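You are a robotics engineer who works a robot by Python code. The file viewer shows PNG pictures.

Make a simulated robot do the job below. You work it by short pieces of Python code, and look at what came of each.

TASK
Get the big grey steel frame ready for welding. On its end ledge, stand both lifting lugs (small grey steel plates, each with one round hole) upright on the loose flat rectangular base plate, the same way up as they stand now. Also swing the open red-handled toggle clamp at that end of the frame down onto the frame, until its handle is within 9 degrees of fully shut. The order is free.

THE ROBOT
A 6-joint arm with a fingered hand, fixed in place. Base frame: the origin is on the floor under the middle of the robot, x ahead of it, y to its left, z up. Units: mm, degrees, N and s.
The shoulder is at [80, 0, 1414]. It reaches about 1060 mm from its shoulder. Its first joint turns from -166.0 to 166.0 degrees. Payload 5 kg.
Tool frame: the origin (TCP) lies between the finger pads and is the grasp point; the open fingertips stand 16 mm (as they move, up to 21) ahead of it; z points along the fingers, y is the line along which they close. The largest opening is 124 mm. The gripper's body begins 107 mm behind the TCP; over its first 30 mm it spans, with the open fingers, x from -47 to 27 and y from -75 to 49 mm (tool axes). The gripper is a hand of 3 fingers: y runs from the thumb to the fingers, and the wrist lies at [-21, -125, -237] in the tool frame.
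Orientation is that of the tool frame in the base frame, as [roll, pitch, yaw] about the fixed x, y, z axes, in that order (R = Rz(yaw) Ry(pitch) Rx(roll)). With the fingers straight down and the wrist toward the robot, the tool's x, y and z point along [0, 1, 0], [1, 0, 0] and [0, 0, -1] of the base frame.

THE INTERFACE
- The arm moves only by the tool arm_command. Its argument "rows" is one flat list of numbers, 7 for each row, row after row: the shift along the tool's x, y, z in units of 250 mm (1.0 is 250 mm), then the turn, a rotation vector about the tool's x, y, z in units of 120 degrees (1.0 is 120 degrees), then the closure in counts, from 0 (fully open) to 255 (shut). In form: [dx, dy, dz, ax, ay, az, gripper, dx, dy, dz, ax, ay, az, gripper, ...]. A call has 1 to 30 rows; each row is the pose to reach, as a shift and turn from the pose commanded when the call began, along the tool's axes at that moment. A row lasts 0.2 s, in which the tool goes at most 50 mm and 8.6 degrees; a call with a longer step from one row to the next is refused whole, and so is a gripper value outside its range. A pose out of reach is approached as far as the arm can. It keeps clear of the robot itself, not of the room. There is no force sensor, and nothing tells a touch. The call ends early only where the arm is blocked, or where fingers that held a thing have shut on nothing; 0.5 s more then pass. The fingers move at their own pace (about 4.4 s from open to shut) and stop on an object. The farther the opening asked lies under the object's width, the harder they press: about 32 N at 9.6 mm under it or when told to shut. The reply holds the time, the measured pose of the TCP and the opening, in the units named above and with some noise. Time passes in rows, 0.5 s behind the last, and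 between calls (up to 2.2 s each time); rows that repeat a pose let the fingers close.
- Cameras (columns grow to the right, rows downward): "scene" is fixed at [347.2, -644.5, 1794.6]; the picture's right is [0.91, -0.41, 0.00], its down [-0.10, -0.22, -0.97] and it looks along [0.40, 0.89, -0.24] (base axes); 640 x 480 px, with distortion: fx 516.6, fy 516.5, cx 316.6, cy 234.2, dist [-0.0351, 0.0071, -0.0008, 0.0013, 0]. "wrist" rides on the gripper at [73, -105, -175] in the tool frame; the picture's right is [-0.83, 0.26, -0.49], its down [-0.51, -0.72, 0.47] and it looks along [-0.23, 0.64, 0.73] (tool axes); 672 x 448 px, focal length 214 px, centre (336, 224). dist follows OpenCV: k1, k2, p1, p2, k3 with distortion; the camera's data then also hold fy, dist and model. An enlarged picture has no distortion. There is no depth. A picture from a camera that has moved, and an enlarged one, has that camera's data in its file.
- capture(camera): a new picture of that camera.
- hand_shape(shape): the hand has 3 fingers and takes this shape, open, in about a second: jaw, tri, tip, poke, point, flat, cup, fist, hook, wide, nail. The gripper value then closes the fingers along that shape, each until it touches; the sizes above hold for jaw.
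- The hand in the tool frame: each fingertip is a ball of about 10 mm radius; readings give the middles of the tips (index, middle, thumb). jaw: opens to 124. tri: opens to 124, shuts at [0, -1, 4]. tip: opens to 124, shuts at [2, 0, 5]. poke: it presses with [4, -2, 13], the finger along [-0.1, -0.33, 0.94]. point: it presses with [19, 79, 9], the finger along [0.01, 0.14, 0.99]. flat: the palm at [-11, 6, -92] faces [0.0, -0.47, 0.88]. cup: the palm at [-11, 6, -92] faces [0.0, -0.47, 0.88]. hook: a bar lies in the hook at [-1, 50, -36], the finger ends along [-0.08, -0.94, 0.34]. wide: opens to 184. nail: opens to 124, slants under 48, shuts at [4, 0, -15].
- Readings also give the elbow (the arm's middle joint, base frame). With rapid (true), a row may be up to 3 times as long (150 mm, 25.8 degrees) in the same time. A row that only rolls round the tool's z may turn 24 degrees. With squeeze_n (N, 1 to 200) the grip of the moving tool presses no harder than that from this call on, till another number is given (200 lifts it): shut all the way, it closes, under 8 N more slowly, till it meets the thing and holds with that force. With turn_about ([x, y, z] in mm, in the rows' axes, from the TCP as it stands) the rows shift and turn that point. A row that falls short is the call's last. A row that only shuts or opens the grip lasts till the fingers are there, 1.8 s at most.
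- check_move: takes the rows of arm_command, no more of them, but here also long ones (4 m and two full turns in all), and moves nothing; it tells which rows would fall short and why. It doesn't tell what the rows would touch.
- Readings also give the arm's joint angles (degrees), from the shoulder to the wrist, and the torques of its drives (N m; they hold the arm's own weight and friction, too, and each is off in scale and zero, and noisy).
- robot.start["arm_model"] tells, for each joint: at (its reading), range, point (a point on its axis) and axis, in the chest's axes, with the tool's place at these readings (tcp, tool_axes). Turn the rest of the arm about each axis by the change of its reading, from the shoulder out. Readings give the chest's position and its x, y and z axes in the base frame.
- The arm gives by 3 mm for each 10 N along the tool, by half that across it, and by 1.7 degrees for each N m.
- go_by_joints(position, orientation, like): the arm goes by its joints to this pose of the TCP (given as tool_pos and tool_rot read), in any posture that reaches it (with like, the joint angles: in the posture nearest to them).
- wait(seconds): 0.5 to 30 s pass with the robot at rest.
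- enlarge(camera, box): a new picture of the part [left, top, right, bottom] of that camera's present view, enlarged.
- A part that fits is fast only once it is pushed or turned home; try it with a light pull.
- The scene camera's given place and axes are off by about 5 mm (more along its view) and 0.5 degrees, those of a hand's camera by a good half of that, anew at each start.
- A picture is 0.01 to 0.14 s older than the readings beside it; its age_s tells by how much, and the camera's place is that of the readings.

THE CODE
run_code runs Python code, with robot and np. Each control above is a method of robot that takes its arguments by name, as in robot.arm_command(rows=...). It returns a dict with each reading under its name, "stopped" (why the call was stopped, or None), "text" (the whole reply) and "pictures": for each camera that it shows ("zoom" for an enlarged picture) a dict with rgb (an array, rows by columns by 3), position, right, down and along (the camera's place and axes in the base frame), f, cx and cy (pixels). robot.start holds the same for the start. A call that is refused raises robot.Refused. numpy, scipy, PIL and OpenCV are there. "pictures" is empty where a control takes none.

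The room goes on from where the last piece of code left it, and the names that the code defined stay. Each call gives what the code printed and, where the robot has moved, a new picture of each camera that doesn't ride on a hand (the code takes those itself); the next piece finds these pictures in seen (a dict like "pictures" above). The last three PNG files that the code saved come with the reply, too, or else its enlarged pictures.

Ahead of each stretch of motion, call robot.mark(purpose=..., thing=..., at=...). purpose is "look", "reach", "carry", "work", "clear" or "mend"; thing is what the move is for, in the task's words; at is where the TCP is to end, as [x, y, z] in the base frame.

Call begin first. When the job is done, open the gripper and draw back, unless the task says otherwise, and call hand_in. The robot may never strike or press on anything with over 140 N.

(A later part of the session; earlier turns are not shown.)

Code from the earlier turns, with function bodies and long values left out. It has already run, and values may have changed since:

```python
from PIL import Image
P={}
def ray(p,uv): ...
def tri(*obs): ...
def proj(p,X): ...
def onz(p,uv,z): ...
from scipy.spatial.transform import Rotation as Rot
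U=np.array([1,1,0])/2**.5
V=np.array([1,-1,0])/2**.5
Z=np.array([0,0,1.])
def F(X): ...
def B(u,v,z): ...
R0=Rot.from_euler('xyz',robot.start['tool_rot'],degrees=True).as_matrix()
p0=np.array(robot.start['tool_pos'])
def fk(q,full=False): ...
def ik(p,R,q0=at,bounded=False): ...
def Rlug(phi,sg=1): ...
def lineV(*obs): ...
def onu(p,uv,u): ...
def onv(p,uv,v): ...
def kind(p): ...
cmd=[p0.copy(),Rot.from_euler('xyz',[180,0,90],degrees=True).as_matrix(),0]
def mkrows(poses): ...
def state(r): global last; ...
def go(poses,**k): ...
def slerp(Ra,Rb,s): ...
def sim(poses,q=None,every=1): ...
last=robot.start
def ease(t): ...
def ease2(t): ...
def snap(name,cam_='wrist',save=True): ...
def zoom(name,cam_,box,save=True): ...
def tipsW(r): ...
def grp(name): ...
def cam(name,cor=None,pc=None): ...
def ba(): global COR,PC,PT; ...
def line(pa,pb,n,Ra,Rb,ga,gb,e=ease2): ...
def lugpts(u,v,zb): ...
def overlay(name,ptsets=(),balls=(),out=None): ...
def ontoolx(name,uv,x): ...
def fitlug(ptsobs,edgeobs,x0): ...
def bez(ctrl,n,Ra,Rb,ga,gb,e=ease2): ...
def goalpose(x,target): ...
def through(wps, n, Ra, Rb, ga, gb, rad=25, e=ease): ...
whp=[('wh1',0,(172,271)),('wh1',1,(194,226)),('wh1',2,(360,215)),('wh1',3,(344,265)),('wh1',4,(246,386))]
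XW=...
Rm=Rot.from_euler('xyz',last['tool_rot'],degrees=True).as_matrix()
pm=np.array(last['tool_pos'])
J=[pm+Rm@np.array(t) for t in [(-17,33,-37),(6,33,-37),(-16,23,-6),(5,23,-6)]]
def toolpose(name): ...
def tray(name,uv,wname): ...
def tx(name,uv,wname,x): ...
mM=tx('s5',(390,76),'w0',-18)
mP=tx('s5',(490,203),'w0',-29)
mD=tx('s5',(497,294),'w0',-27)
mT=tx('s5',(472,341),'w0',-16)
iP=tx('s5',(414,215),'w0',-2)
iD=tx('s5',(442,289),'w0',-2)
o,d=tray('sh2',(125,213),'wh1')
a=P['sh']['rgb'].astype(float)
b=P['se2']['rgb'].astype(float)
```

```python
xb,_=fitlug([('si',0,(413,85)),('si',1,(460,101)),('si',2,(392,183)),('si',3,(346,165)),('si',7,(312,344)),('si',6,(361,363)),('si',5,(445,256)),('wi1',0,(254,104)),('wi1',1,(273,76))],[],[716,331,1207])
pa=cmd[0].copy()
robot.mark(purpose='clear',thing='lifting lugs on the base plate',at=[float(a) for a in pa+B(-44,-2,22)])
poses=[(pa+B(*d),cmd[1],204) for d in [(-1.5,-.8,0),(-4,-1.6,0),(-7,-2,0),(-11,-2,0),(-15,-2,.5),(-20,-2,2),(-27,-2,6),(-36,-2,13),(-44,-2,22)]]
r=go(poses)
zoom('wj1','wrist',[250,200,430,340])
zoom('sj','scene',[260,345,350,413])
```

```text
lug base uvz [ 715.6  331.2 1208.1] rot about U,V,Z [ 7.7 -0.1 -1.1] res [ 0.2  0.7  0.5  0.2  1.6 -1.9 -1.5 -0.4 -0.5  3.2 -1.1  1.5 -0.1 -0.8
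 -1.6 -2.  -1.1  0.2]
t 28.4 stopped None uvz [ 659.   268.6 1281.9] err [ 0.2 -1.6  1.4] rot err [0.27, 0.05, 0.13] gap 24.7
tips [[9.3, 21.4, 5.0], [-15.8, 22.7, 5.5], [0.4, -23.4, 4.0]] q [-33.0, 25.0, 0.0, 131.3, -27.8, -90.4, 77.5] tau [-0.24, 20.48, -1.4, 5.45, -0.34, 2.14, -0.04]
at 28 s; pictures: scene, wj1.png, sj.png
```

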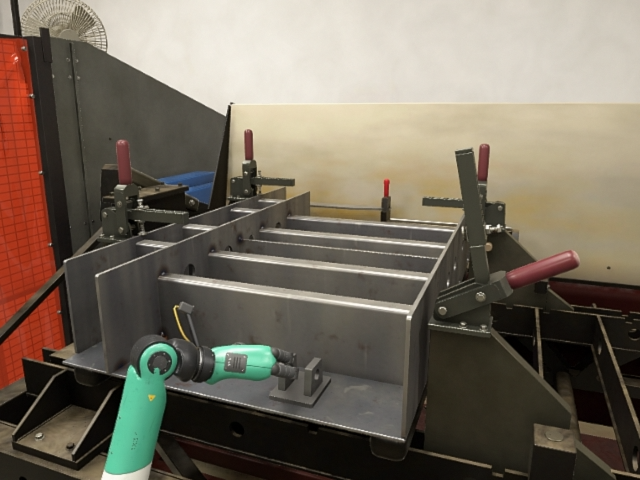

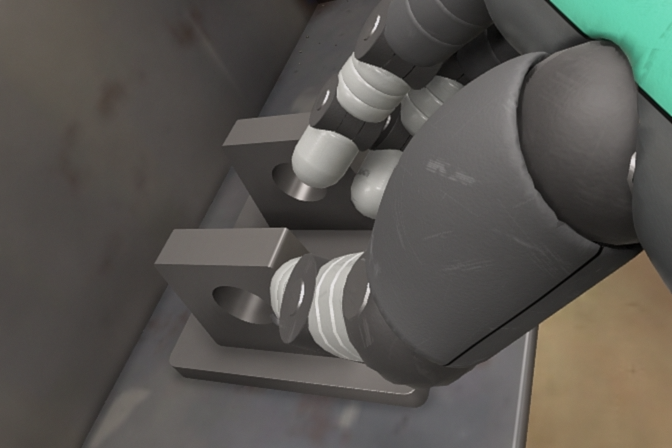

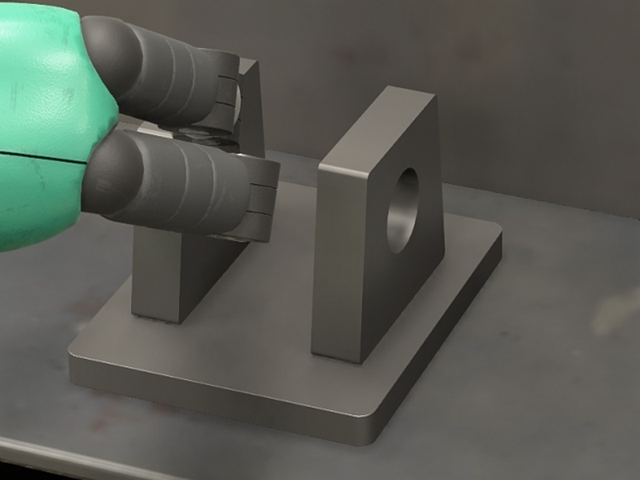

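```python
uc=752
piv=F(onu(cam('s3'),(85,316),717));print('pivot',piv,'bolt',F(PT['bolt']))
E={k:F(onu(cam('si2'),uv,uc)) for k,uv in dict(b_top=(70,210),b_bot=(113,314),t_top=(478,66),t_bot=(527,174),tip=(532,112)).items()}
for k,v in E.items(): print(k,v,'r',np.hypot(*(v-piv)[1:]).round(1),'ang',np.degrees(np.arctan2(v[2]-piv[2],v[1]-piv[1])).round(1))
print('dia',np.linalg.norm(E['b_top']-E['b_bot']),np.linalg.norm(E['t_top']-E['t_bot']))
for k,uv in dict(bar_tl=(265,77),bar_tr=(327,67),bar_bl=(318,429),bar_br=(378,422)).items(): print(k,F(onu(cam('s4'),uv,uc-13)))
for k,uv in dict(pad=(292,380),screw=(448,363)).items(): print(k,F(onu(cam('s4'),uv,uc)))
# far clamp from the wrist's start picture
uf=F(PT['fp'])[0]
for k,uv,du in [('hp',(306,356),0),('bolt',(338,278),0),('barp',(374,329),0),('h0',(352,192),35),('tip',(408,28),35),('barend',(112,243),22),('barend top',(124,208),22)]: print('far',k,F(onu(cam('w3'),uv,uf+du)))
zoom('sk','scene',[90,130,230,245])
zoom('sk2','scene',[425,265,525,340])
```

```text
pivot [ 717.   593.2 1424.3] bolt [ 716.9  659.1 1460.2]
b_top [ 752.   698.9 1500.9] r 130.5 ang 36.0
b_bot [ 752.   713.2 1470.7] r 128.7 ang 21.2
t_top [ 752.   801.  1554.9] r 245.4 ang 32.2
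t_bot [ 752.   816.4 1525.3] r 245.0 ang 24.4
tip [ 752.   815.7 1543.2] r 252.3 ang 28.1
dia 33.48702930211917 33.34576828746373
bar_tl [ 739.   595.3 1722.1]
bar_tr [ 739.   623.9 1727.7]
bar_bl [ 739.   631.9 1548.8]
bar_br [ 739.   660.1 1555.1]
pad [ 752.   616.6 1569.7]
screw [ 752.   689.9 1584.7]
far hp [1619.4  598.2 1417.5]
far bolt [1619.4  598.1 1495. ]
far barp [1619.4  658.8 1462.8]
far h0 [1654.4  600.8 1551.6]
far tip [1654.4  593.1 1673.8]
far barend [1641.4  394.9 1448.3]
far barend top [1641.4  397.8 1477.6]
at 28 s; pictures: sk.png, sk2.png
```

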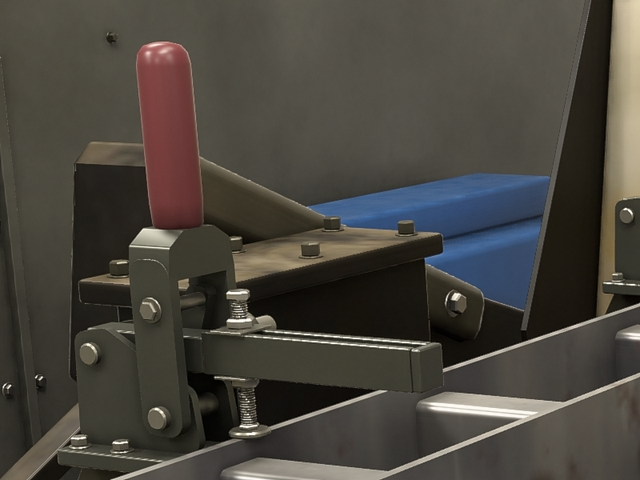

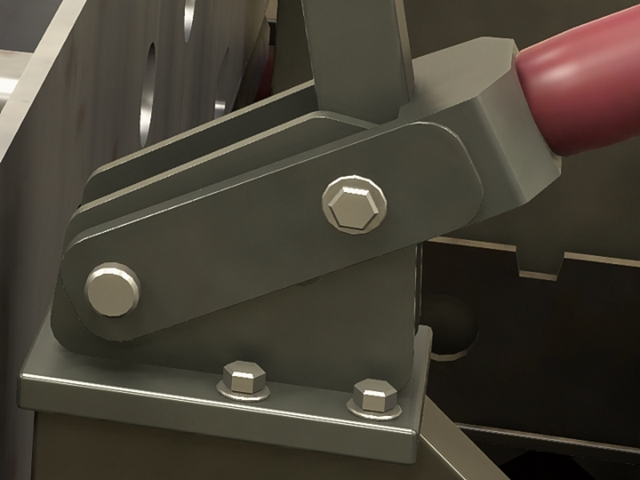

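```python
PV=np.array([752,593.2,1424.3])
def hpose(th,r=205,psi=30,du=-2,back=0,dy=0):
    t=np.radians(th);h=np.cos(t)*V+np.sin(t)*Z;y=np.sin(t)*V-np.cos(t)*Z
    ps=np.radians(psi);z=np.cos(ps)*U+np.sin(ps)*h
    return B(*PV)+r*h+du*U-back*z+dy*y,np.c_[np.cross(y,z),y,z]
for r_ in (195,210):
  for psi in (20,25,30,35):
    q=np.array([3,80,0,40,20,-40,80.])
    for th,bk in ((28.3,70),(28.3,0),(40,0),(55,0),(70,0),(80,0),(91,0)):
        p,R=hpose(th,r_,psi,back=bk);q,e=ik(p,R,q,True);J=fk(q,1)[2]
        print(r_,psi,th,bk,q,round(e,1),F(J[3]),F(J[5]))
```

```text
195 20 28.3 70 [  7.6  71.1   0.   67.6  16.7 -74.  138.9] 0.0 [ 302.7  378.7 1317.2] [ 468.4  595.5 1567.3]
195 20 28.3 0 [  4.5  81.5   0.   44.9  15.1 -61.6 137.6] 0.0 [ 326.7  373.3 1392.2] [ 534.1  616.5 1578.7]
195 20 40 0 [  2.9  77.3   0.   55.1  10.5 -59.6 132.9] 0.0 [ 333.9  363.3 1361.5] [ 534.1  584.8 1580.2]
195 20 55 0 [  0.6  72.3   0.   65.8   5.7 -55.2 125.3] 0.0 [ 341.4  347.7 1325.6] [ 534.1  544.7 1572.7]
195 20 70 0 [ -1.6  67.3   0.   74.4   2.8 -48.9 116.1] 0.0 [ 345.9  330.1 1290.7] [ 534.1  507.9 1555.1]
195 20 80 0 [ -3.   63.9   0.   79.2   2.2 -43.7 108.9] 0.0 [ 346.6  317.7 1267.6] [ 534.1  486.5 1538.3]
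195 20 91 0 [ -4.4  60.2   0.   83.5   3.4 -37.3  99.4] 0.0 [ 344.8  304.1 1242.6] [ 534.1  466.7 1515.9]
195 25 28.3 70 [  5.7  68.7   0.   71.   11.6 -72.3 144.4] 0.0 [ 310.6  366.9 1300.6] [ 480.3  574.3 1555.9]
195 25 28.3 0 [  3.1  79.2   0.   48.6  10.  -60.2 144. ] 0.0 [ 333.6  365.7 1375.7] [ 543.8  600.3 1569.9]
195 25 40 0 [  1.5  75.3   0.   57.5   5.5 -57.1 138.9] 0.0 [ 339.6  355.2 1347.3] [ 543.8  570.6 1568.4]
195 25 55 0 [ -0.6  70.5   0.   67.    1.2 -51.5 131.1] 0.0 [ 345.4  339.7 1313.1] [ 543.8  534.1 1557.6]
195 25 70 0 [ -2.6  65.7   0.   74.6  -1.2 -44.  121.8] 0.0 [ 347.9  322.7 1279.7] [ 543.8  501.6 1537.8]
195 25 80 0 [ -3.8  62.5   0.   78.7  -1.2 -38.1 114.3] 0.0 [ 347.3  311.2 1258. ] [ 543.8  483.3 1520.2]
195 25 91 0 [ -4.9  59.1   0.   82.3   1.2 -31.  104.1] 0.0 [ 344.3  299.  1234.8] [ 543.8  467.1 1497.4]
195 30 28.3 70 [  3.6  66.8   0.   73.5   6.  -70.4 150. ] 0.0 [ 318.9  354.7 1287.3] [ 494.4  554.1 1545. ]
195 30 28.3 0 [  1.7  77.5   0.   51.    4.4 -58.6 150.4] 0.0 [ 340.5  357.5 1363.4] [ 555.   584.9 1561.6]
195 30 40 0 [  0.1  73.8   0.   59.    0.1 -54.6 145.3] 0.0 [ 345.5  346.8 1336.2] [ 555.   557.2 1557.1]
195 30 55 0 [ -1.8  69.1   0.   67.5  -4.2 -47.7 137.7] 0.0 [ 349.6  331.4 1303.1] [ 555.   524.1 1543.3]
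195 30 70 0 [ -3.6  64.5   0.   74.2  -6.4 -39.1 128.6] 0.0 [ 350.4  315.4 1271.1] [ 555.   495.6 1521.3]
195 30 80 0 [ -4.6  61.4   0.   77.7  -6.  -32.5 121.1] 0.0 [ 348.7  304.9 1250.6] [ 555.   480.3 1502.9]
195 30 91 0 [ -5.5  58.2   0.   80.6  -2.6 -24.6 110.2] 0.0 [ 344.9  294.2 1229.3] [ 555.   467.4 1479.9]
195 35 28.3 70 [  1.5  65.3   0.   74.9   0.  -68.5 155.8] 0.0 [ 327.5  342.2 1277.2] [ 510.4  535.  1534.8]
195 35 28.3 0 [  0.1  76.4   0.   52.3  -1.5 -56.9 157.1] 0.0 [ 347.6  349.1 1354.9] [ 567.7  570.4 1553.8]
195 35 40 0 [ -1.3  72.6   0.   59.7  -6.  -52.1 152.2] 0.0 [ 351.6  338.2 1328.1] [ 567.7  544.6 1546.5]
195 35 55 0 [ -3.1  68.    0.   67.4 -10.5 -44.1 145.2] 0.0 [ 354.2  323.3 1295.7] [ 567.7  514.6 1529.8]
195 35 70 0 [ -4.7  63.6   0.   73.2 -13.1 -34.4 137. ] 0.0 [ 353.4  308.3 1264.9] [ 567.7  490.  1505.8]
195 35 80 0 [ -5.5  60.7   0.   76.1 -13.1 -27.  130.2] 0.0 [ 350.9  298.9 1245.6] [ 567.7  477.4 1486.7]
195 35 91 0 [ -6.2  57.7   0.   78.3  -9.7 -18.3 119.6] 0.0 [ 346.4  289.7 1226.1] [ 567.7  467.6 1463.4]
210 20 28.3 70 [  8.3  73.2   0.   63.8  17.5 -72.5 138. ] 0.0 [ 301.   384.2 1332.4] [ 468.4  608.7 1574.4]
210 20 28.3 0 [  5.2  84.9   0.   38.5  16.3 -58.8 136.1] 0.0 [ 323.4  376.8 1416.7] [ 534.1  629.8 1585.8]
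210 20 40 0 [  3.5  79.9   0.   50.7  11.4 -58.  132. ] 0.0 [ 331.9  367.7 1380.4] [ 534.1  596.3 1589.8]
210 20 55 0 [  1.1  74.5   0.   62.8   6.4 -54.5 124.8] 0.0 [ 341.   352.5 1341.4] [ 534.1  553.3 1585. ]
210 20 70 0 [ -1.3  69.3   0.   72.6   3.2 -49.  115.9] 0.0 [ 347.2  334.4 1304.4] [ 534.1  513.1 1569.2]
210 20 80 0 [ -2.8  65.7   0.   78.    2.4 -44.3 108.8] 0.0 [ 349.1  321.5 1279.9] [ 534.1  489.1 1553.1]
210 20 91 0 [ -4.4  61.8   0.   82.9   3.3 -38.3  99.5] 0.0 [ 348.4  307.  1253.3] [ 534.1  466.5 1530.9]
210 25 28.3 70 [  6.4  70.7   0.   67.5  12.4 -70.9 143.6] 0.0 [ 309.1  373.  1314.7] [ 480.3  587.5 1563. ]
210 25 28.3 0 [  3.8  82.2   0.   43.   11.  -57.7 142.8] 0.0 [ 330.8  370.1 1397.2] [ 543.8  613.5 1577. ]
210 25 40 0 [  2.2  77.8   0.   53.5   6.4 -55.6 138.1] 0.0 [ 338.   360.2 1365. ] [ 543.8  582.1 1578. ]
210 25 55 0 [ -0.1  72.6   0.   64.3   1.9 -50.9 130.6] 0.0 [ 345.3  344.7 1328.3] [ 543.8  542.7 1569.9]
210 25 70 0 [ -2.3  67.6   0.   72.9  -0.7 -44.1 121.5] 0.0 [ 349.5  327.3 1293. ] [ 543.8  506.8 1551.9]
210 25 80 0 [ -3.6  64.3   0.   77.6  -0.9 -38.7 114.1] 0.0 [ 350.   315.1 1269.9] [ 543.8  485.9 1534.9]
210 25 91 0 [ -4.9  60.6   0.   81.8   1.1 -32.  104.1] 0.0 [ 348.   302.  1245.1] [ 543.8  466.8 1512.4]
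210 30 28.3 70 [  4.4  68.7   0.   70.2   6.8 -69.1 149.4] 0.0 [ 317.6  361.1 1300.7] [ 494.4  567.3 1552.1]
210 30 28.3 0 [  2.4  80.3   0.   45.9   5.3 -56.3 149.5] 0.0 [ 338.1  362.5 1383.3] [ 555.   598.1 1568.7]
210 30 40 0 [  0.8  76.1   0.   55.3   0.9 -53.2 144.7] 0.0 [ 344.2  352.1 1353.2] [ 555.   568.7 1566.7]
210 30 55 0 [ -1.3  71.2   0.   64.9  -3.5 -47.2 137.2] 0.0 [ 349.8  336.7 1317.9] [ 555.   532.7 1555.5]
210 30 70 0 [ -3.3  66.3   0.   72.6  -5.8 -39.3 128.2] 0.0 [ 352.2  320.1 1284. ] [ 555.   500.8 1535.4]
210 30 80 0 [ -4.5  63.1   0.   76.7  -5.6 -33.1 120.8] 0.0 [ 351.5  308.9 1262.2] [ 555.   482.9 1517.7]
210 30 91 0 [ -5.5  59.7   0.   80.2  -2.6 -25.7 110.1] 0.0 [ 348.6  297.1 1239.1] [ 555.   467.1 1494.9]
210 35 28.3 70 [  2.3  67.2   0.   71.8   0.8 -67.3 155.3] 0.0 [ 326.5  349.  1290. ] [ 510.4  548.2 1541.9]
210 35 28.3 0 [  0.9  79.    0.   47.6  -0.7 -54.8 156.5] 0.0 [ 345.4  354.4 1373.7] [ 567.7  583.6 1560.9]
210 35 40 0 [ -0.7  74.9   0.   56.1  -5.2 -50.7 151.7] 0.0 [ 350.5  343.8 1344.6] [ 567.7  556.1 1556.1]
210 35 55 0 [ -2.6  70.1   0.   64.9  -9.8 -43.6 144.7] 0.0 [ 354.7  328.7 1310.2] [ 567.7  523.2 1542. ]
210 35 70 0 [ -4.4  65.4   0.   71.7 -12.4 -34.6 136.5] 0.0 [ 355.4  313.  1277.5] [ 567.7  495.1 1519.9]
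210 35 80 0 [ -5.4  62.4   0.   75.2 -12.5 -27.7 129.6] 0.0 [ 353.8  302.8 1256.8] [ 567.7  480.  1501.5]
210 35 91 0 [ -6.2  59.1   0.   78.   -9.2 -19.4 119.1] 0.0 [ 350.1  292.5 1235.5] [ 567.7  467.4 1478.4]
at 28 s; pictures: none, as the robot has not moved
```

```python
def hand_spheres(gap):
    g=gap/2+10;S=[]
    def seg(a,b,r,n=4):
        for t in np.linspace(0,1,n): S.append((np.array(a)*(1-t)+np.array(b)*t,r))
    seg((8,g,5),(8,g+12,-10),11,2);seg((8,g+12,-10),(8,g*.4+35,-40),12);seg((8,g*.4+35,-40),(12,25,-95),13)
    seg((-16,g,5),(-16,g+20,-10),11,2);seg((-16,g+20,-10),(-16,g*.5+48,-42),12);seg((-16,g*.5+48,-42),(-16,43,-98),14)
    seg((0,-g,3),(0,-g-10,-15),11,2);seg((0,-g-10,-15),(0,-g*.4-38,-55),14);seg((0,-g*.4-38,-55),(0,-45,-120),22)
    seg((-8,20,-120),(-15,-70,-175),42);seg((-15,-70,-175),(-21,-125,-237),48,3);S.append((np.array((73,-105,-175)),25))
    return S
BOX={'rwall':((625,1800),(541,555),(1190,1444)),'cross':((810,855),(-140,545),(1190,1378)),'ledge':((622,1800),(-290,556),(1180,1197)),
'lugs':((680,751),(261,341),(1196,1267)),'clampbody':((703,800),(565,715),(1380,1503)),'bar':((737,767),(592,692),(1470,1730)),'post':((700,800),(565,830),(1100,1400))}
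def clear(poses,prev=None):
    out={k:(1e9,0) for k in BOX};prev=cmd if prev is None else prev
    for i,(p,R,g) in enumerate(poses):
        for s in (.33,.66,1):
            pp=prev[0]+(p-prev[0])*s;RR=slerp(prev[1],R,s)
            for c,r in hand_spheres(124*(1-g/255)):
                X=F(pp+RR@c)
                for k,b in BOX.items():
                    b=np.array(b);d=np.linalg.norm(np.maximum(0,np.maximum(b[:,0]-X,X-b[:,1])))-r
                    if d<out[k][0]: out[k]=(round(float(d),1),i)
        prev=(p,R,g)
    print(out)
pH,RH=hpose(28.3,205,20);pre,_=hpose(28.3,205,20,back=55)
print(F(pH),F(pre))
N=20
poses=bez([cmd[0],B(600,275,1400),B(590,480,1580),pre-RH[:,2]*130+Z*25,pre],N,cmd[1],RH,204,105,e=lambda t:.3*t+.7*ease(t))
poses=[(p,R,204+(105-204)*np.clip((i-2)/12,0,1)) for i,(p,R,g) in enumerate(poses)]
sim(poses);clear(poses)
print(robot.check_move(rows=mkrows(poses))['text'])
```

```text
[ 750.   773.7 1521.5] [ 698.3  757.1 1512.6]
0 [ 653.3  271.4 1292. ] step 12.8 1.7 [-32.6  25.9   0.  132.4 -27.6 -92.1  78. ] 0.0 elb [ 268.2  103.1 1058.1] wr [ 437.4  140.4 1385.1] 204
1 [ 646.2  275.2 1308.9] step 18.8 2.4 [-31.8  27.7   0.  133.6 -26.8 -94.9  78.8] 0.0 elb [ 278.3  108.7 1065.1] wr [ 429.8  144.2 1400.9] 204
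2 [ 638.2  283.2 1330.1] step 24.1 3.1 [-30.3  30.2   0.  134.7 -25.4 -98.2  79.9] 0.0 elb [ 291.9  118.3 1075.7] wr [ 421.2  152.3 1420.8] 204
3 [ 630.1  296.4 1354.4] step 28.8 3.7 [ -28.    33.5    0.   135.3  -23.3 -101.8   81.6] 0.0 elb [ 307.2  133.2 1090. ] wr [ 412.5  165.4 1443.4] 196
4 [ 622.5  315.2 1380.1] step 32.8 4.3 [ -24.9   37.2    0.   135.2  -20.4 -105.2   84. ] 0.0 elb [ 321.8  153.8 1107.7] wr [ 404.3  184.  1467.2] 188
5 [ 615.7  339.4 1406.1] step 36.1 4.7 [ -21.1   41.1    0.   134.2  -16.6 -108.1   87.4] 0.0 elb [ 333.1  179.5 1127.5] wr [ 396.9  207.8 1491. ] 179
6 [ 609.9  368.5 1431. ] step 38.8 5.0 [ -16.7   44.9    0.   132.2  -12.2 -110.1   91.8] 0.0 elb [ 339.1  208.7 1148.2] wr [ 390.5  236.4 1513.6] 171
7 [ 605.3  401.9 1454. ] step 40.8 5.3 [ -12.2   48.4    0.   129.2   -7.3 -110.8   96.9] 0.0 elb [ 339.3  239.1 1168.2] wr [ 385.5  269.  1534.2] 163
8 [ 602.   438.7 1474.2] step 42.1 5.5 [  -7.7   51.5    0.   125.4   -2.4 -110.3  102.4] 0.0 elb [ 334.3  268.5 1186.8] wr [ 381.9  304.8 1552. ] 154
9 [ 600.3  478.  1491. ] step 42.8 5.6 [  -3.5   54.2    0.   120.7    2.2 -108.5  107.8] 0.0 elb [ 325.9  294.9 1203.5] wr [ 380.1  342.9 1566.5] 146
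10 [ 600.3  518.7 1504.2] step 42.8 5.6 [   0.2   56.6    0.   115.4    6.2 -105.8  112.8] 0.0 elb [ 316.1  317.7 1218.6] wr [ 380.2  382.2 1577.4] 138
11 [ 602.4  559.7 1513.7] step 42.1 5.5 [   3.2   58.7    0.   109.4    9.5 -102.3  117.4] 0.0 elb [ 306.5  336.5 1232.7] wr [ 382.5  421.7 1584.7] 130
12 [ 606.8  599.8 1519.5] step 40.8 5.3 [  5.7  60.8   0.  103.1  12.1 -98.2 121.3] 0.0 elb [ 298.3  351.7 1246.1] wr [ 387.3  460.3 1588.6] 122
13 [ 613.9  637.9 1522.1] step 38.8 5.0 [  7.4  62.8   0.   96.4  14.1 -93.8 124.8] 0.0 elb [ 292.5  363.5 1259.6] wr [ 394.9  496.7 1589.4] 113
14 [ 624.   672.5 1521.9] step 36.1 4.7 [  8.6  64.8   0.   89.4  15.5 -89.2 127.8] 0.0 elb [ 289.5  372.4 1273.5] wr [ 405.6  529.8 1587.7] 105
15 [ 637.3  702.4 1519.9] step 32.8 4.3 [  9.1  66.9   0.   82.4  16.5 -84.6 130.4] 0.0 elb [ 289.5  378.5 1288.2] wr [ 419.4  558.2 1584.5] 105
16 [ 653.3  726.1 1517.2] step 28.7 3.7 [  9.1  69.1   0.   75.6  17.  -80.1 132.8] 0.0 elb [ 292.3  382.1 1303.4] wr [ 436.   580.5 1580.8] 105
17 [ 670.5  742.7 1514.7] step 24.1 3.1 [  8.6  71.2   0.   69.4  17.1 -76.1 134.9] 0.0 elb [ 297.2  383.2 1318.3] wr [ 453.9  595.9 1577.5] 105
18 [ 686.5  752.4 1513.2] step 18.7 2.4 [  7.9  73.1   0.   64.3  17.  -72.9 136.7] 0.0 elb [ 302.7  382.7 1331.3] wr [ 470.3  604.7 1575.4] 105
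19 [ 698.3  757.1 1512.6] step 12.8 1.7 [  7.4  74.4   0.   60.9  16.8 -70.7 138.1] 0.0 elb [ 307.2  381.5 1340.8] wr [ 482.5  608.8 1574.5] 105
{'rwall': (24.6, 10), 'cross': (133.4, 0), 'ledge': (61.9, 0), 'lugs': (16.0, 0), 'clampbody': (35.5, 17), 'bar': (45.8, 19), 'post': (33.0, 19)}
every row is in reach
fingertips at the last pose, as now bent (base frame): [[1044.0, -53.0, 1499.0], [1036.0, -33.0, 1488.0], [1025.0, -31.0, 1535.0]]
at 28 s; pictures: scene
```

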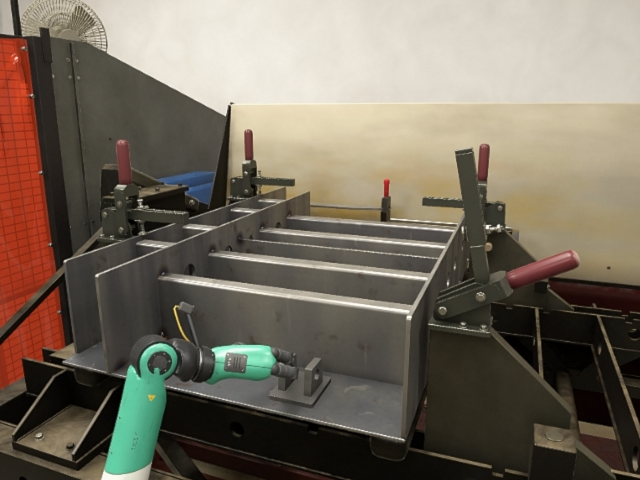

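```python
poses=bez([cmd[0],B(600,275,1420),B(580,470,1610),pre-RH[:,2]*130+Z*30,pre],N,cmd[1],RH,204,105,e=lambda t:.3*t+.7*ease(t))
poses=[(p,R,204+(105-204)*np.clip((i-2)/12,0,1)) for i,(p,R,g) in enumerate(poses)]
clear(poses)
chk=robot.check_move(rows=mkrows(poses))['text'];print(chk)
assert 'every row is in reach' in chk
robot.mark(purpose='reach',thing='red handle of the open toggle clamp',at=[float(a) for a in pH])
r=go(poses)
snap('wl');zoom('wl1','wrist',[200,130,470,310]);zoom('sl','scene',[420,200,620,350])
```

```text
{'rwall': (40.1, 10), 'cross': (133.3, 0), 'ledge': (62.1, 0), 'lugs': (15.8, 0), 'clampbody': (35.5, 17), 'bar': (45.8, 19), 'post': (33.0, 19)}
every row is in reach
fingertips at the last pose, as now bent (base frame): [[1044.0, -53.0, 1499.0], [1036.0, -33.0, 1488.0], [1025.0, -31.0, 1535.0]]
t 32.8 stopped None uvz [ 698.4  758.4 1511.2] err [ 0.1  1.2 -1.4] rot err [0.31, 0.19, -0.11] gap 71.8
tips [[9.3, 45.9, 4.6], [-14.6, 45.4, 5.5], [-0.4, -46.7, 4.0]] q [7.4, 74.4, 0.0, 60.9, 16.9, -70.6, 138.4] tau [0.5, 36.31, -1.71, 8.91, 0.32, 2.09, -0.17]
at 33 s; pictures: scene, wl.png, wl1.png, sl.png
```

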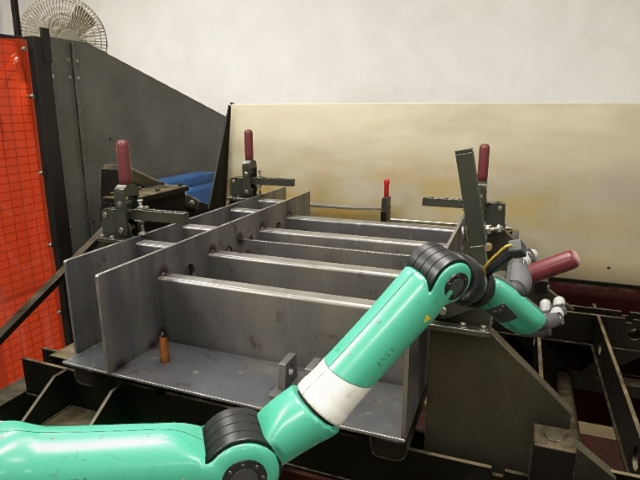

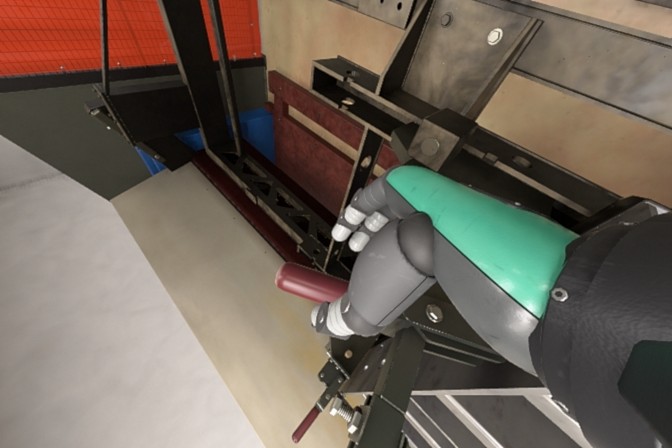

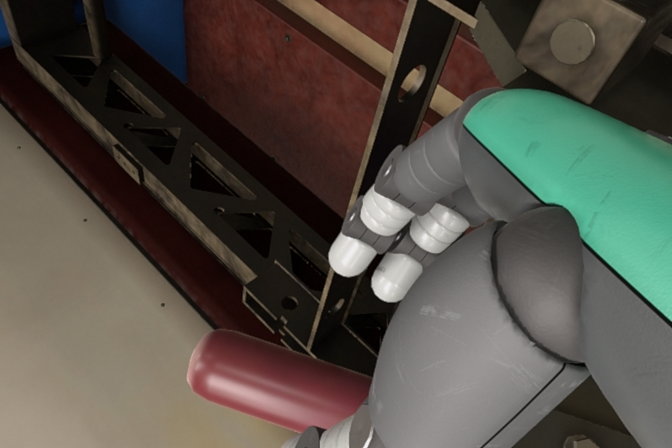

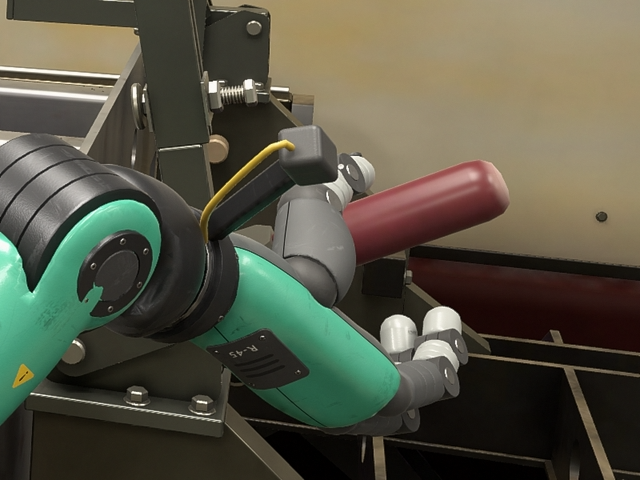

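```python
zoom('wl2','wrist',[260,245,380,325]);zoom('wl3','wrist',[390,280,540,380])
def circle(th,r,rad=16.7,u=752):
    t=np.radians(th);h=np.cos(t)*V+np.sin(t)*Z;y=np.sin(t)*V-np.cos(t)*Z
    return [B(u,PV[1],PV[2])+r*h+rad*(np.cos(a)*y+np.sin(a)*U) for a in np.linspace(0,2*np.pi,24)]
overlay('wl2',[circle(28.3,245),circle(28.3,205),circle(28.3,175)])
overlay('wl3',[[PT['bolt'],B(717,PV[1],PV[2])]])
overlay('sl',[],tipsW(last))
```

```text
at 33 s; pictures: wl2_o.png, wl3_o.png, sl_o.png
```

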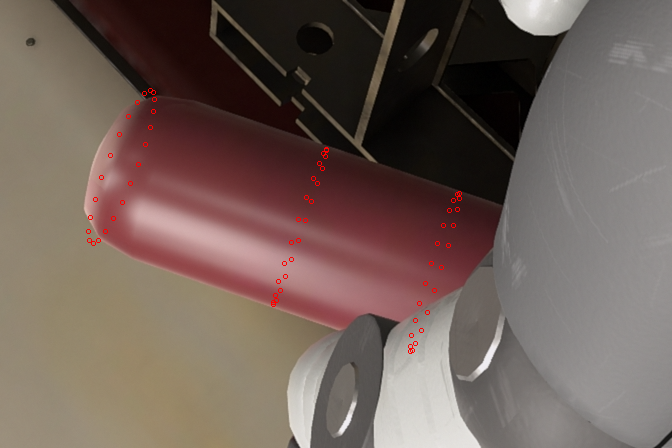

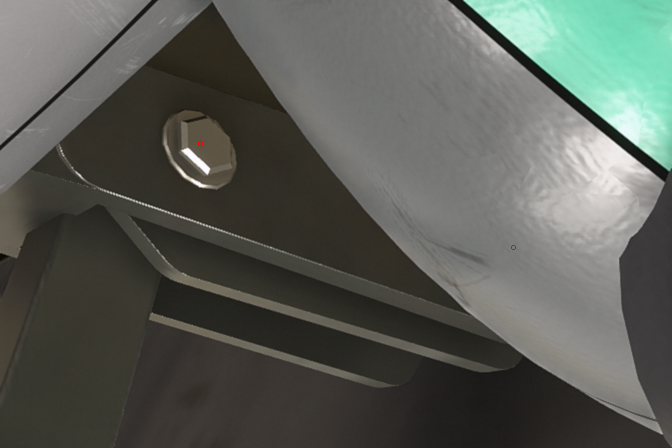

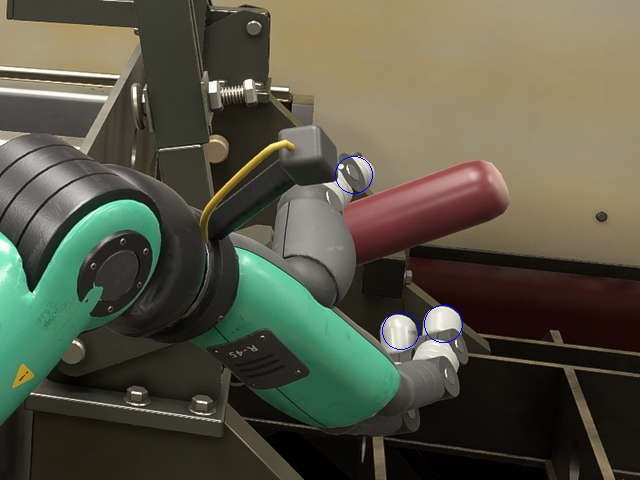

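```python
DU=0
pH,RH=hpose(28.3,205,20,du=DU)
robot.mark(purpose='reach',thing='red handle of the open toggle clamp',at=[float(a) for a in pH])
r=go(line(cmd[0],pH,5,cmd[1],RH,105,135)+[(pH,RH,255)])
zoom('wm1','wrist',[260,200,440,320]);zoom('sm','scene',[420,200,620,350])
```

```text
t 36.1 stopped None uvz [ 752.2  773.9 1521.9] err [0.2 0.2 0.4] rot err [0.12, 0.11, -0.21] gap 26.1
tips [[8.1, 23.9, 4.9], [-14.8, 21.6, 4.9], [-0.6, -25.6, 3.3]] q [4.8, 84.1, 0.0, 39.9, 15.6, -59.2, 137.1] tau [-0.27, 38.69, -1.55, 10.48, 0.35, 1.96, -0.12]
at 36 s; pictures: scene, wm1.png, sm.png
```

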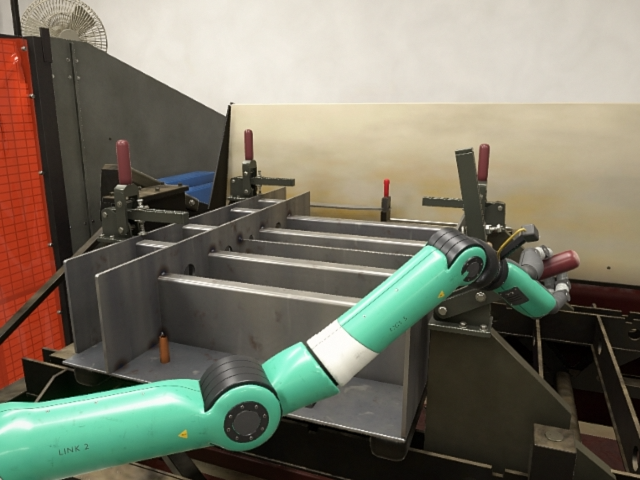

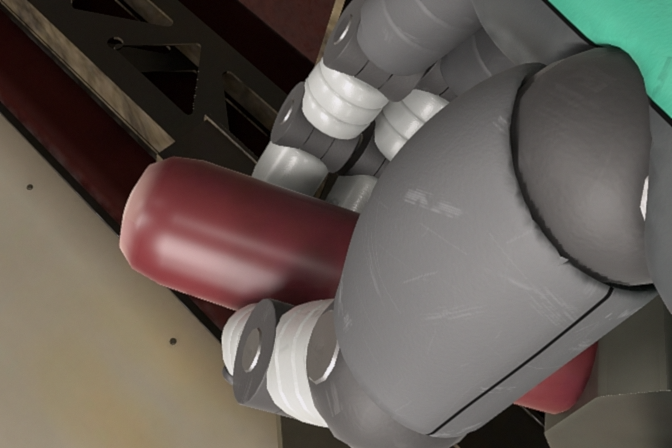

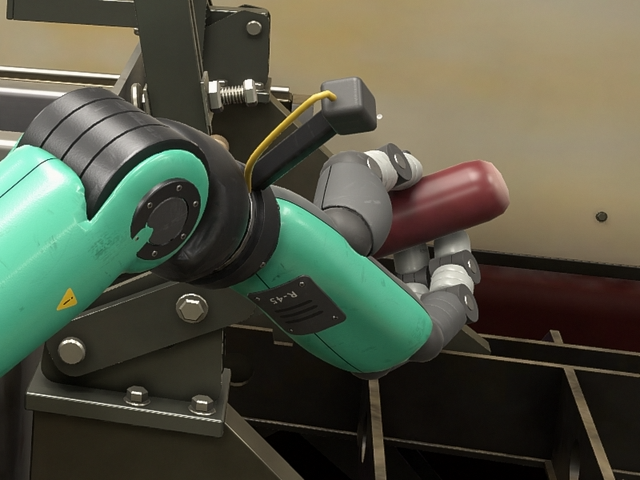

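```python
N=16
poses=[(*hpose(28.3+(78-28.3)*(.25*i/N+.75*ease(i/N)),205,20,du=DU),255) for i in range(1,N+1)]
chk=robot.check_move(rows=mkrows(poses))['text'];print(chk);assert 'every row is in reach' in chk
robot.mark(purpose='work',thing='swing the red-handled toggle clamp shut',at=[float(a) for a in hpose(90,205,20,du=DU)[0]])
r=go(poses)
zoom('wn1','wrist',[260,200,440,320]);zoom('sn','scene',[330,160,570,340]);snap('wn')
```

```text
every row is in reach
fingertips at the last pose, as now bent (base frame): [[1001.0, 67.0, 1629.0], [1002.0, 77.0, 1609.0], [966.0, 102.0, 1632.0]]
t 39.6 stopped None uvz [ 752.8  634.6 1625.7] err [ 0.8 -1.3  0.9] rot err [0.08, -0.04, -0.26] gap 25.6
tips [[8.1, 23.9, 4.9], [-14.8, 21.6, 4.9], [0.1, -23.8, 3.1]] q [-2.9, 66.3, 0.0, 76.9, 1.5, -45.1, 110.8] tau [-1.01, 36.67, -1.55, 9.85, 0.48, 2.88, -0.18]
at 40 s; pictures: scene, wn1.png, sn.png, wn.png
```

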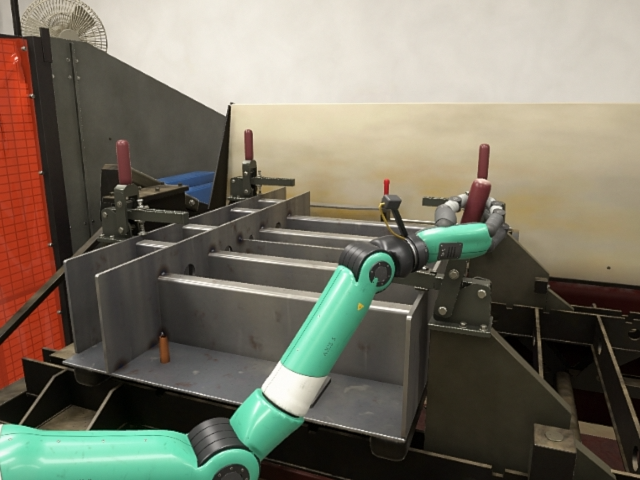

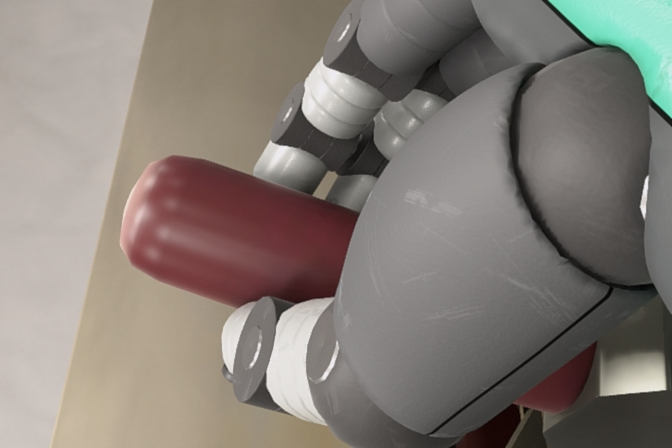

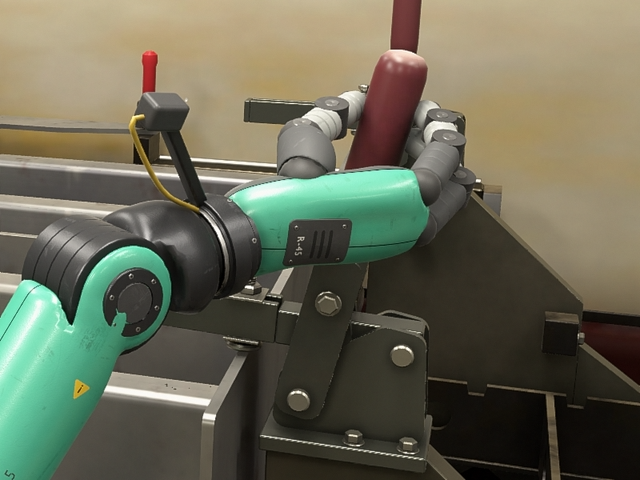

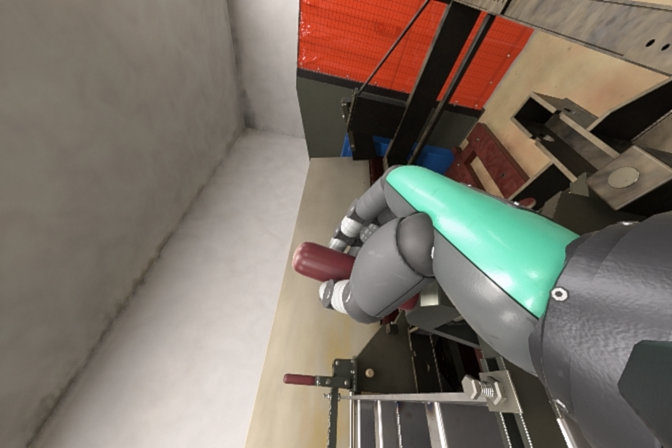

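```python
poses=[(*hpose(a,205,20,du=DU),255) for a in (79.5,81.5,83.7,85.8,87.6,89,90)]
r=go(poses)
zoom('wo1','wrist',[260,200,440,320]);zoom('so','scene',[330,160,570,340]);zoom('so2','scene',[395,250,505,332])
```

```text
t 41.5 stopped None uvz [ 752.5  604.7 1628. ] err [ 0.5 11.5 -1.3] rot err [0.44, -0.2, -1.12] gap 24.0
tips [[7.6, 31.8, 5.6], [-15.6, 26.7, 7.0], [2.6, -17.9, 1.7]] q [-4.2, 62.4, 0.0, 81.2, 1.4, -38.2, 101.7] tau [-19.39, 37.48, -1.79, 15.19, 3.88, 3.83, -0.74]
at 41 s; pictures: scene, wo1.png, so.png, so2.png
```

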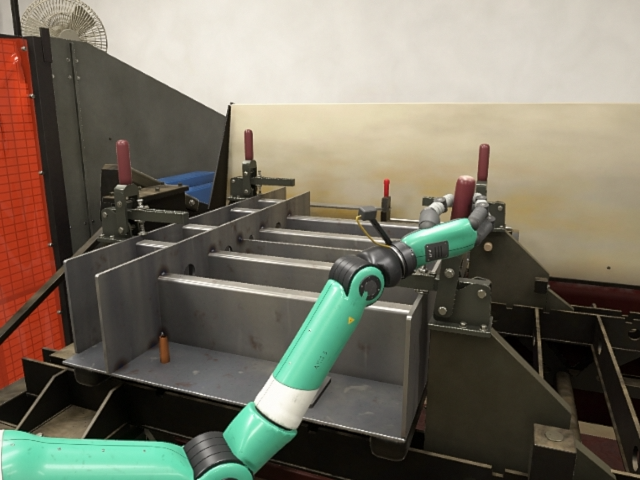

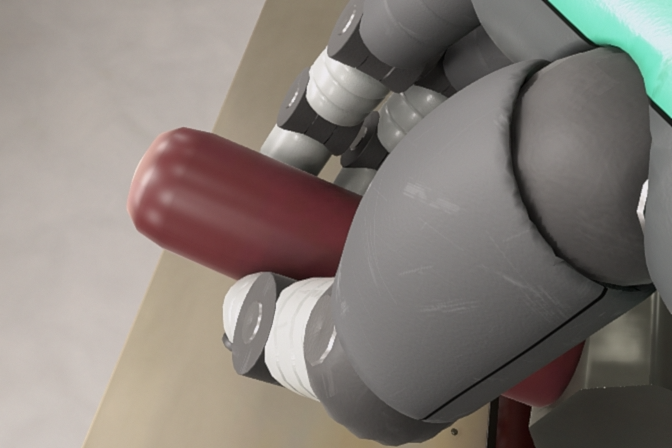

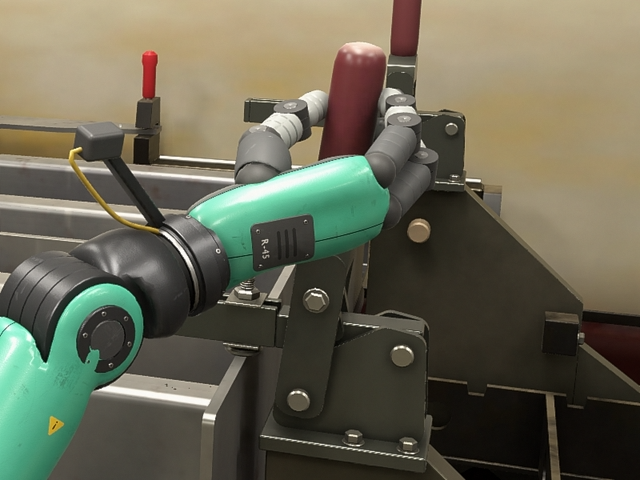

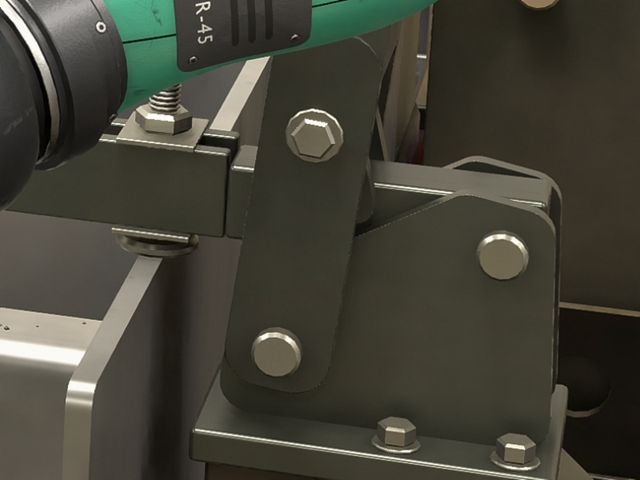

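```python
def ang(name,a,b,u):
    A=F(onu(cam(name),a,u));Bb=F(onu(cam(name),b,u));return round(float(np.degrees(np.arctan2(Bb[2]-A[2],Bb[1]-A[1]))),1),A,Bb
print('now',ang('so2',(276,355),(313,137),717))
print('before',ang('sn',(298,401),(328,304),717))
print('open',ang('sk2',(111,292),(353,207),717))
print('left twin',ang('sk',(157,419),(148,310),1150),ang('sk',(178,226),(163,55),1185))
print('far twin',ang('s4',(365,185),(373,62),1654))
print('bar now',ang('so2',(224,235),(10,211),739),'left twin bar',ang('sk',(205,374),(413,391),1170))
zoom('so3','scene',[400,275,445,309])
zoom('wo2','wrist',[420,340,582,448])
```

```text
now (84.5, array([ 717.,  593., 1424.]), array([ 717. ,  600.3, 1499.4]))
before (77.7, array([ 717. ,  592.8, 1424. ]), array([ 717. ,  609. , 1498.4]))
open (28.5, array([ 717. ,  592.6, 1424.1]), array([ 717. ,  658.9, 1460.1]))
left twin (89.2, array([1150. , -559.1, 1385.5]), array([1150. , -557.8, 1477.7])) (89.9, array([1185. , -550.4, 1542.7]), array([1185. , -550.1, 1682.4]))
far twin (90.6, array([1654. ,  591.4, 1552.6]), array([1654. ,  590.1, 1667.4]))
bar now (-179.3, array([ 739. ,  571.1, 1455. ]), array([ 739. ,  498.9, 1454.2])) left twin bar (0.6, array([1170. , -522.6, 1422.6]), array([1170. , -316.8, 1424.8]))
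at 41 s; pictures: so3.png, wo2.png
```

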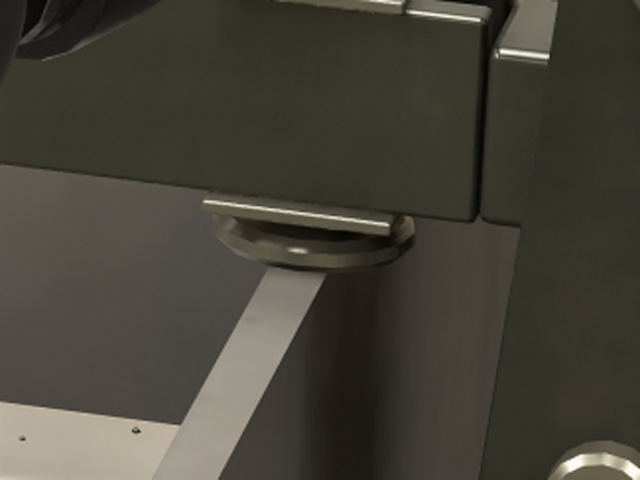

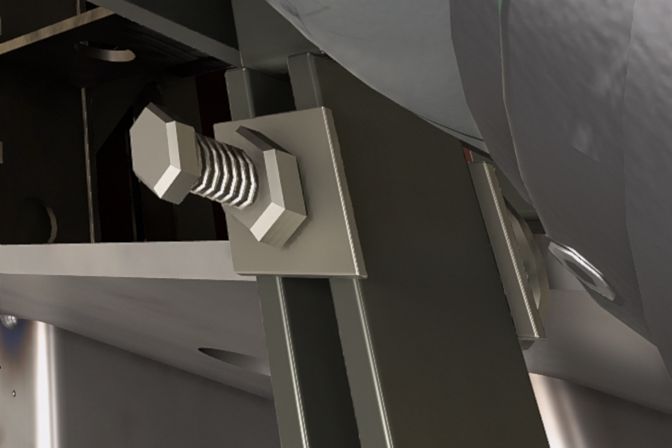

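```python
pa=cmd[0].copy()
robot.mark(purpose='work',thing='press the toggle clamp handle home',at=[float(a) for a in pa-V*14])
r=go([(pa-V*d,cmd[1],255) for d in (3,7,11,14)])
zoom('wp1','wrist',[260,200,440,320]);zoom('sp','scene',[330,160,570,340]);zoom('sp2','scene',[395,250,505,332])
```

```text
t 42.8 stopped None uvz [ 751.   597.6 1627. ] err [-1.  18.4 -2.3] rot err [0.37, -0.2, -1.23] gap 27.3
tips [[8.1, 38.9, 7.1], [-16.3, 33.0, 9.4], [4.6, -11.0, 0.0]] q [-4.7, 61.7, 0.0, 82.8, 0.7, -38.9, 102.0] tau [-26.91, 36.18, -2.04, 16.89, 5.35, 3.9, -0.71]
at 43 s; pictures: scene, wp1.png, sp.png, sp2.png
```

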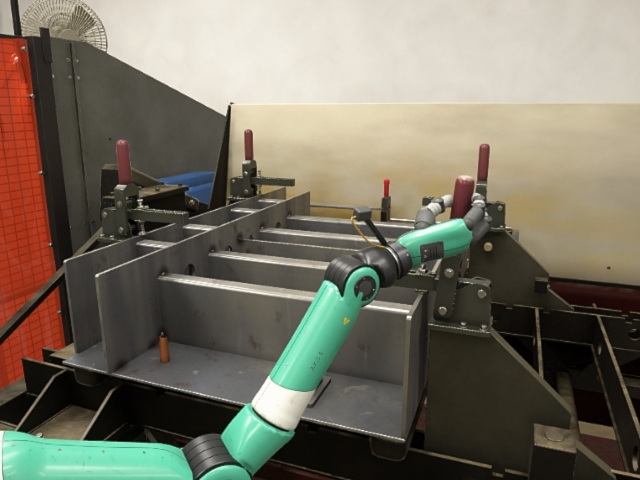

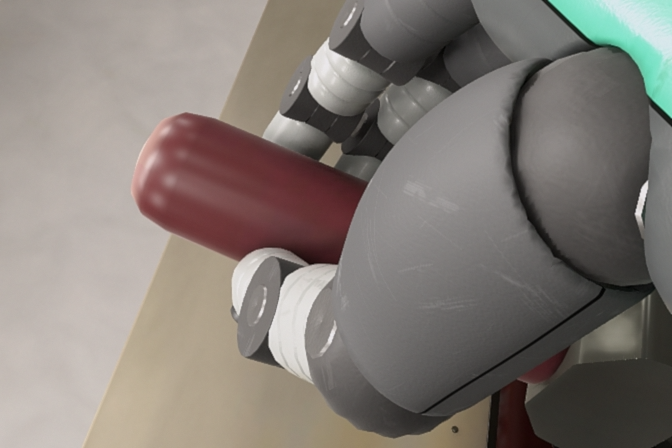

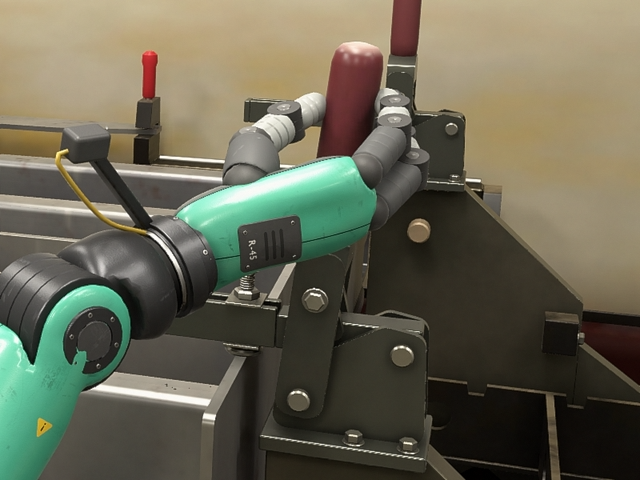

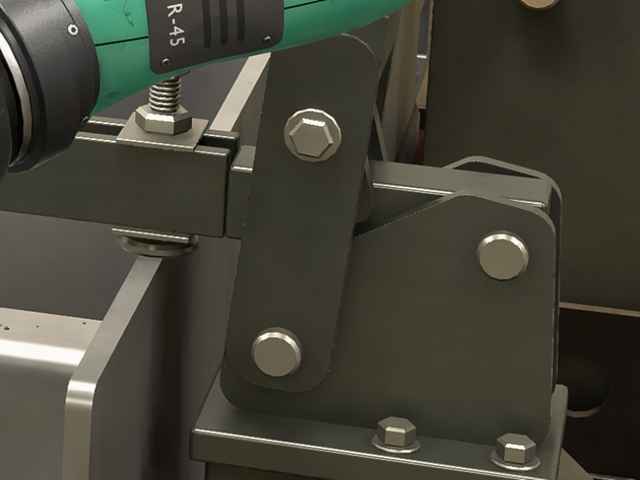

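```python
print('loaded',ang('sp2',(276,355),(311.5,136.5),717))
pa=cmd[0].copy()
robot.mark(purpose='clear',thing='red handle of the shut toggle clamp',at=[float(a) for a in pa+V*27-U*130])
r=go([(pa+V*d,cmd[1],70) for d in (2,5,8,11,14,17,20,23,25,27)])
zoom('wq1','wrist',[260,200,440,320]);zoom('sq','scene',[330,160,570,340]);zoom('sq2','scene',[395,250,505,332])
```

```text
loaded (84.8, array([ 717.,  593., 1424.]), array([ 717. ,  599.8, 1499.5]))
t 45.1 stopped None uvz [ 752.   605.5 1631.4] err [ 0.  -0.7  2.1] rot err [0.03, 0.1, -0.09] gap 91.2
tips [[9.0, 55.5, 5.0], [-15.6, 55.2, 5.4], [-0.6, -56.4, 3.9]] q [-3.6, 62.7, 0.0, 80.2, 4.3, -37.1, 99.8] tau [0.56, 34.88, -1.69, 7.29, 0.17, 2.15, -0.12]
at 45 s; pictures: scene, wq1.png, sq.png, sq2.png
```

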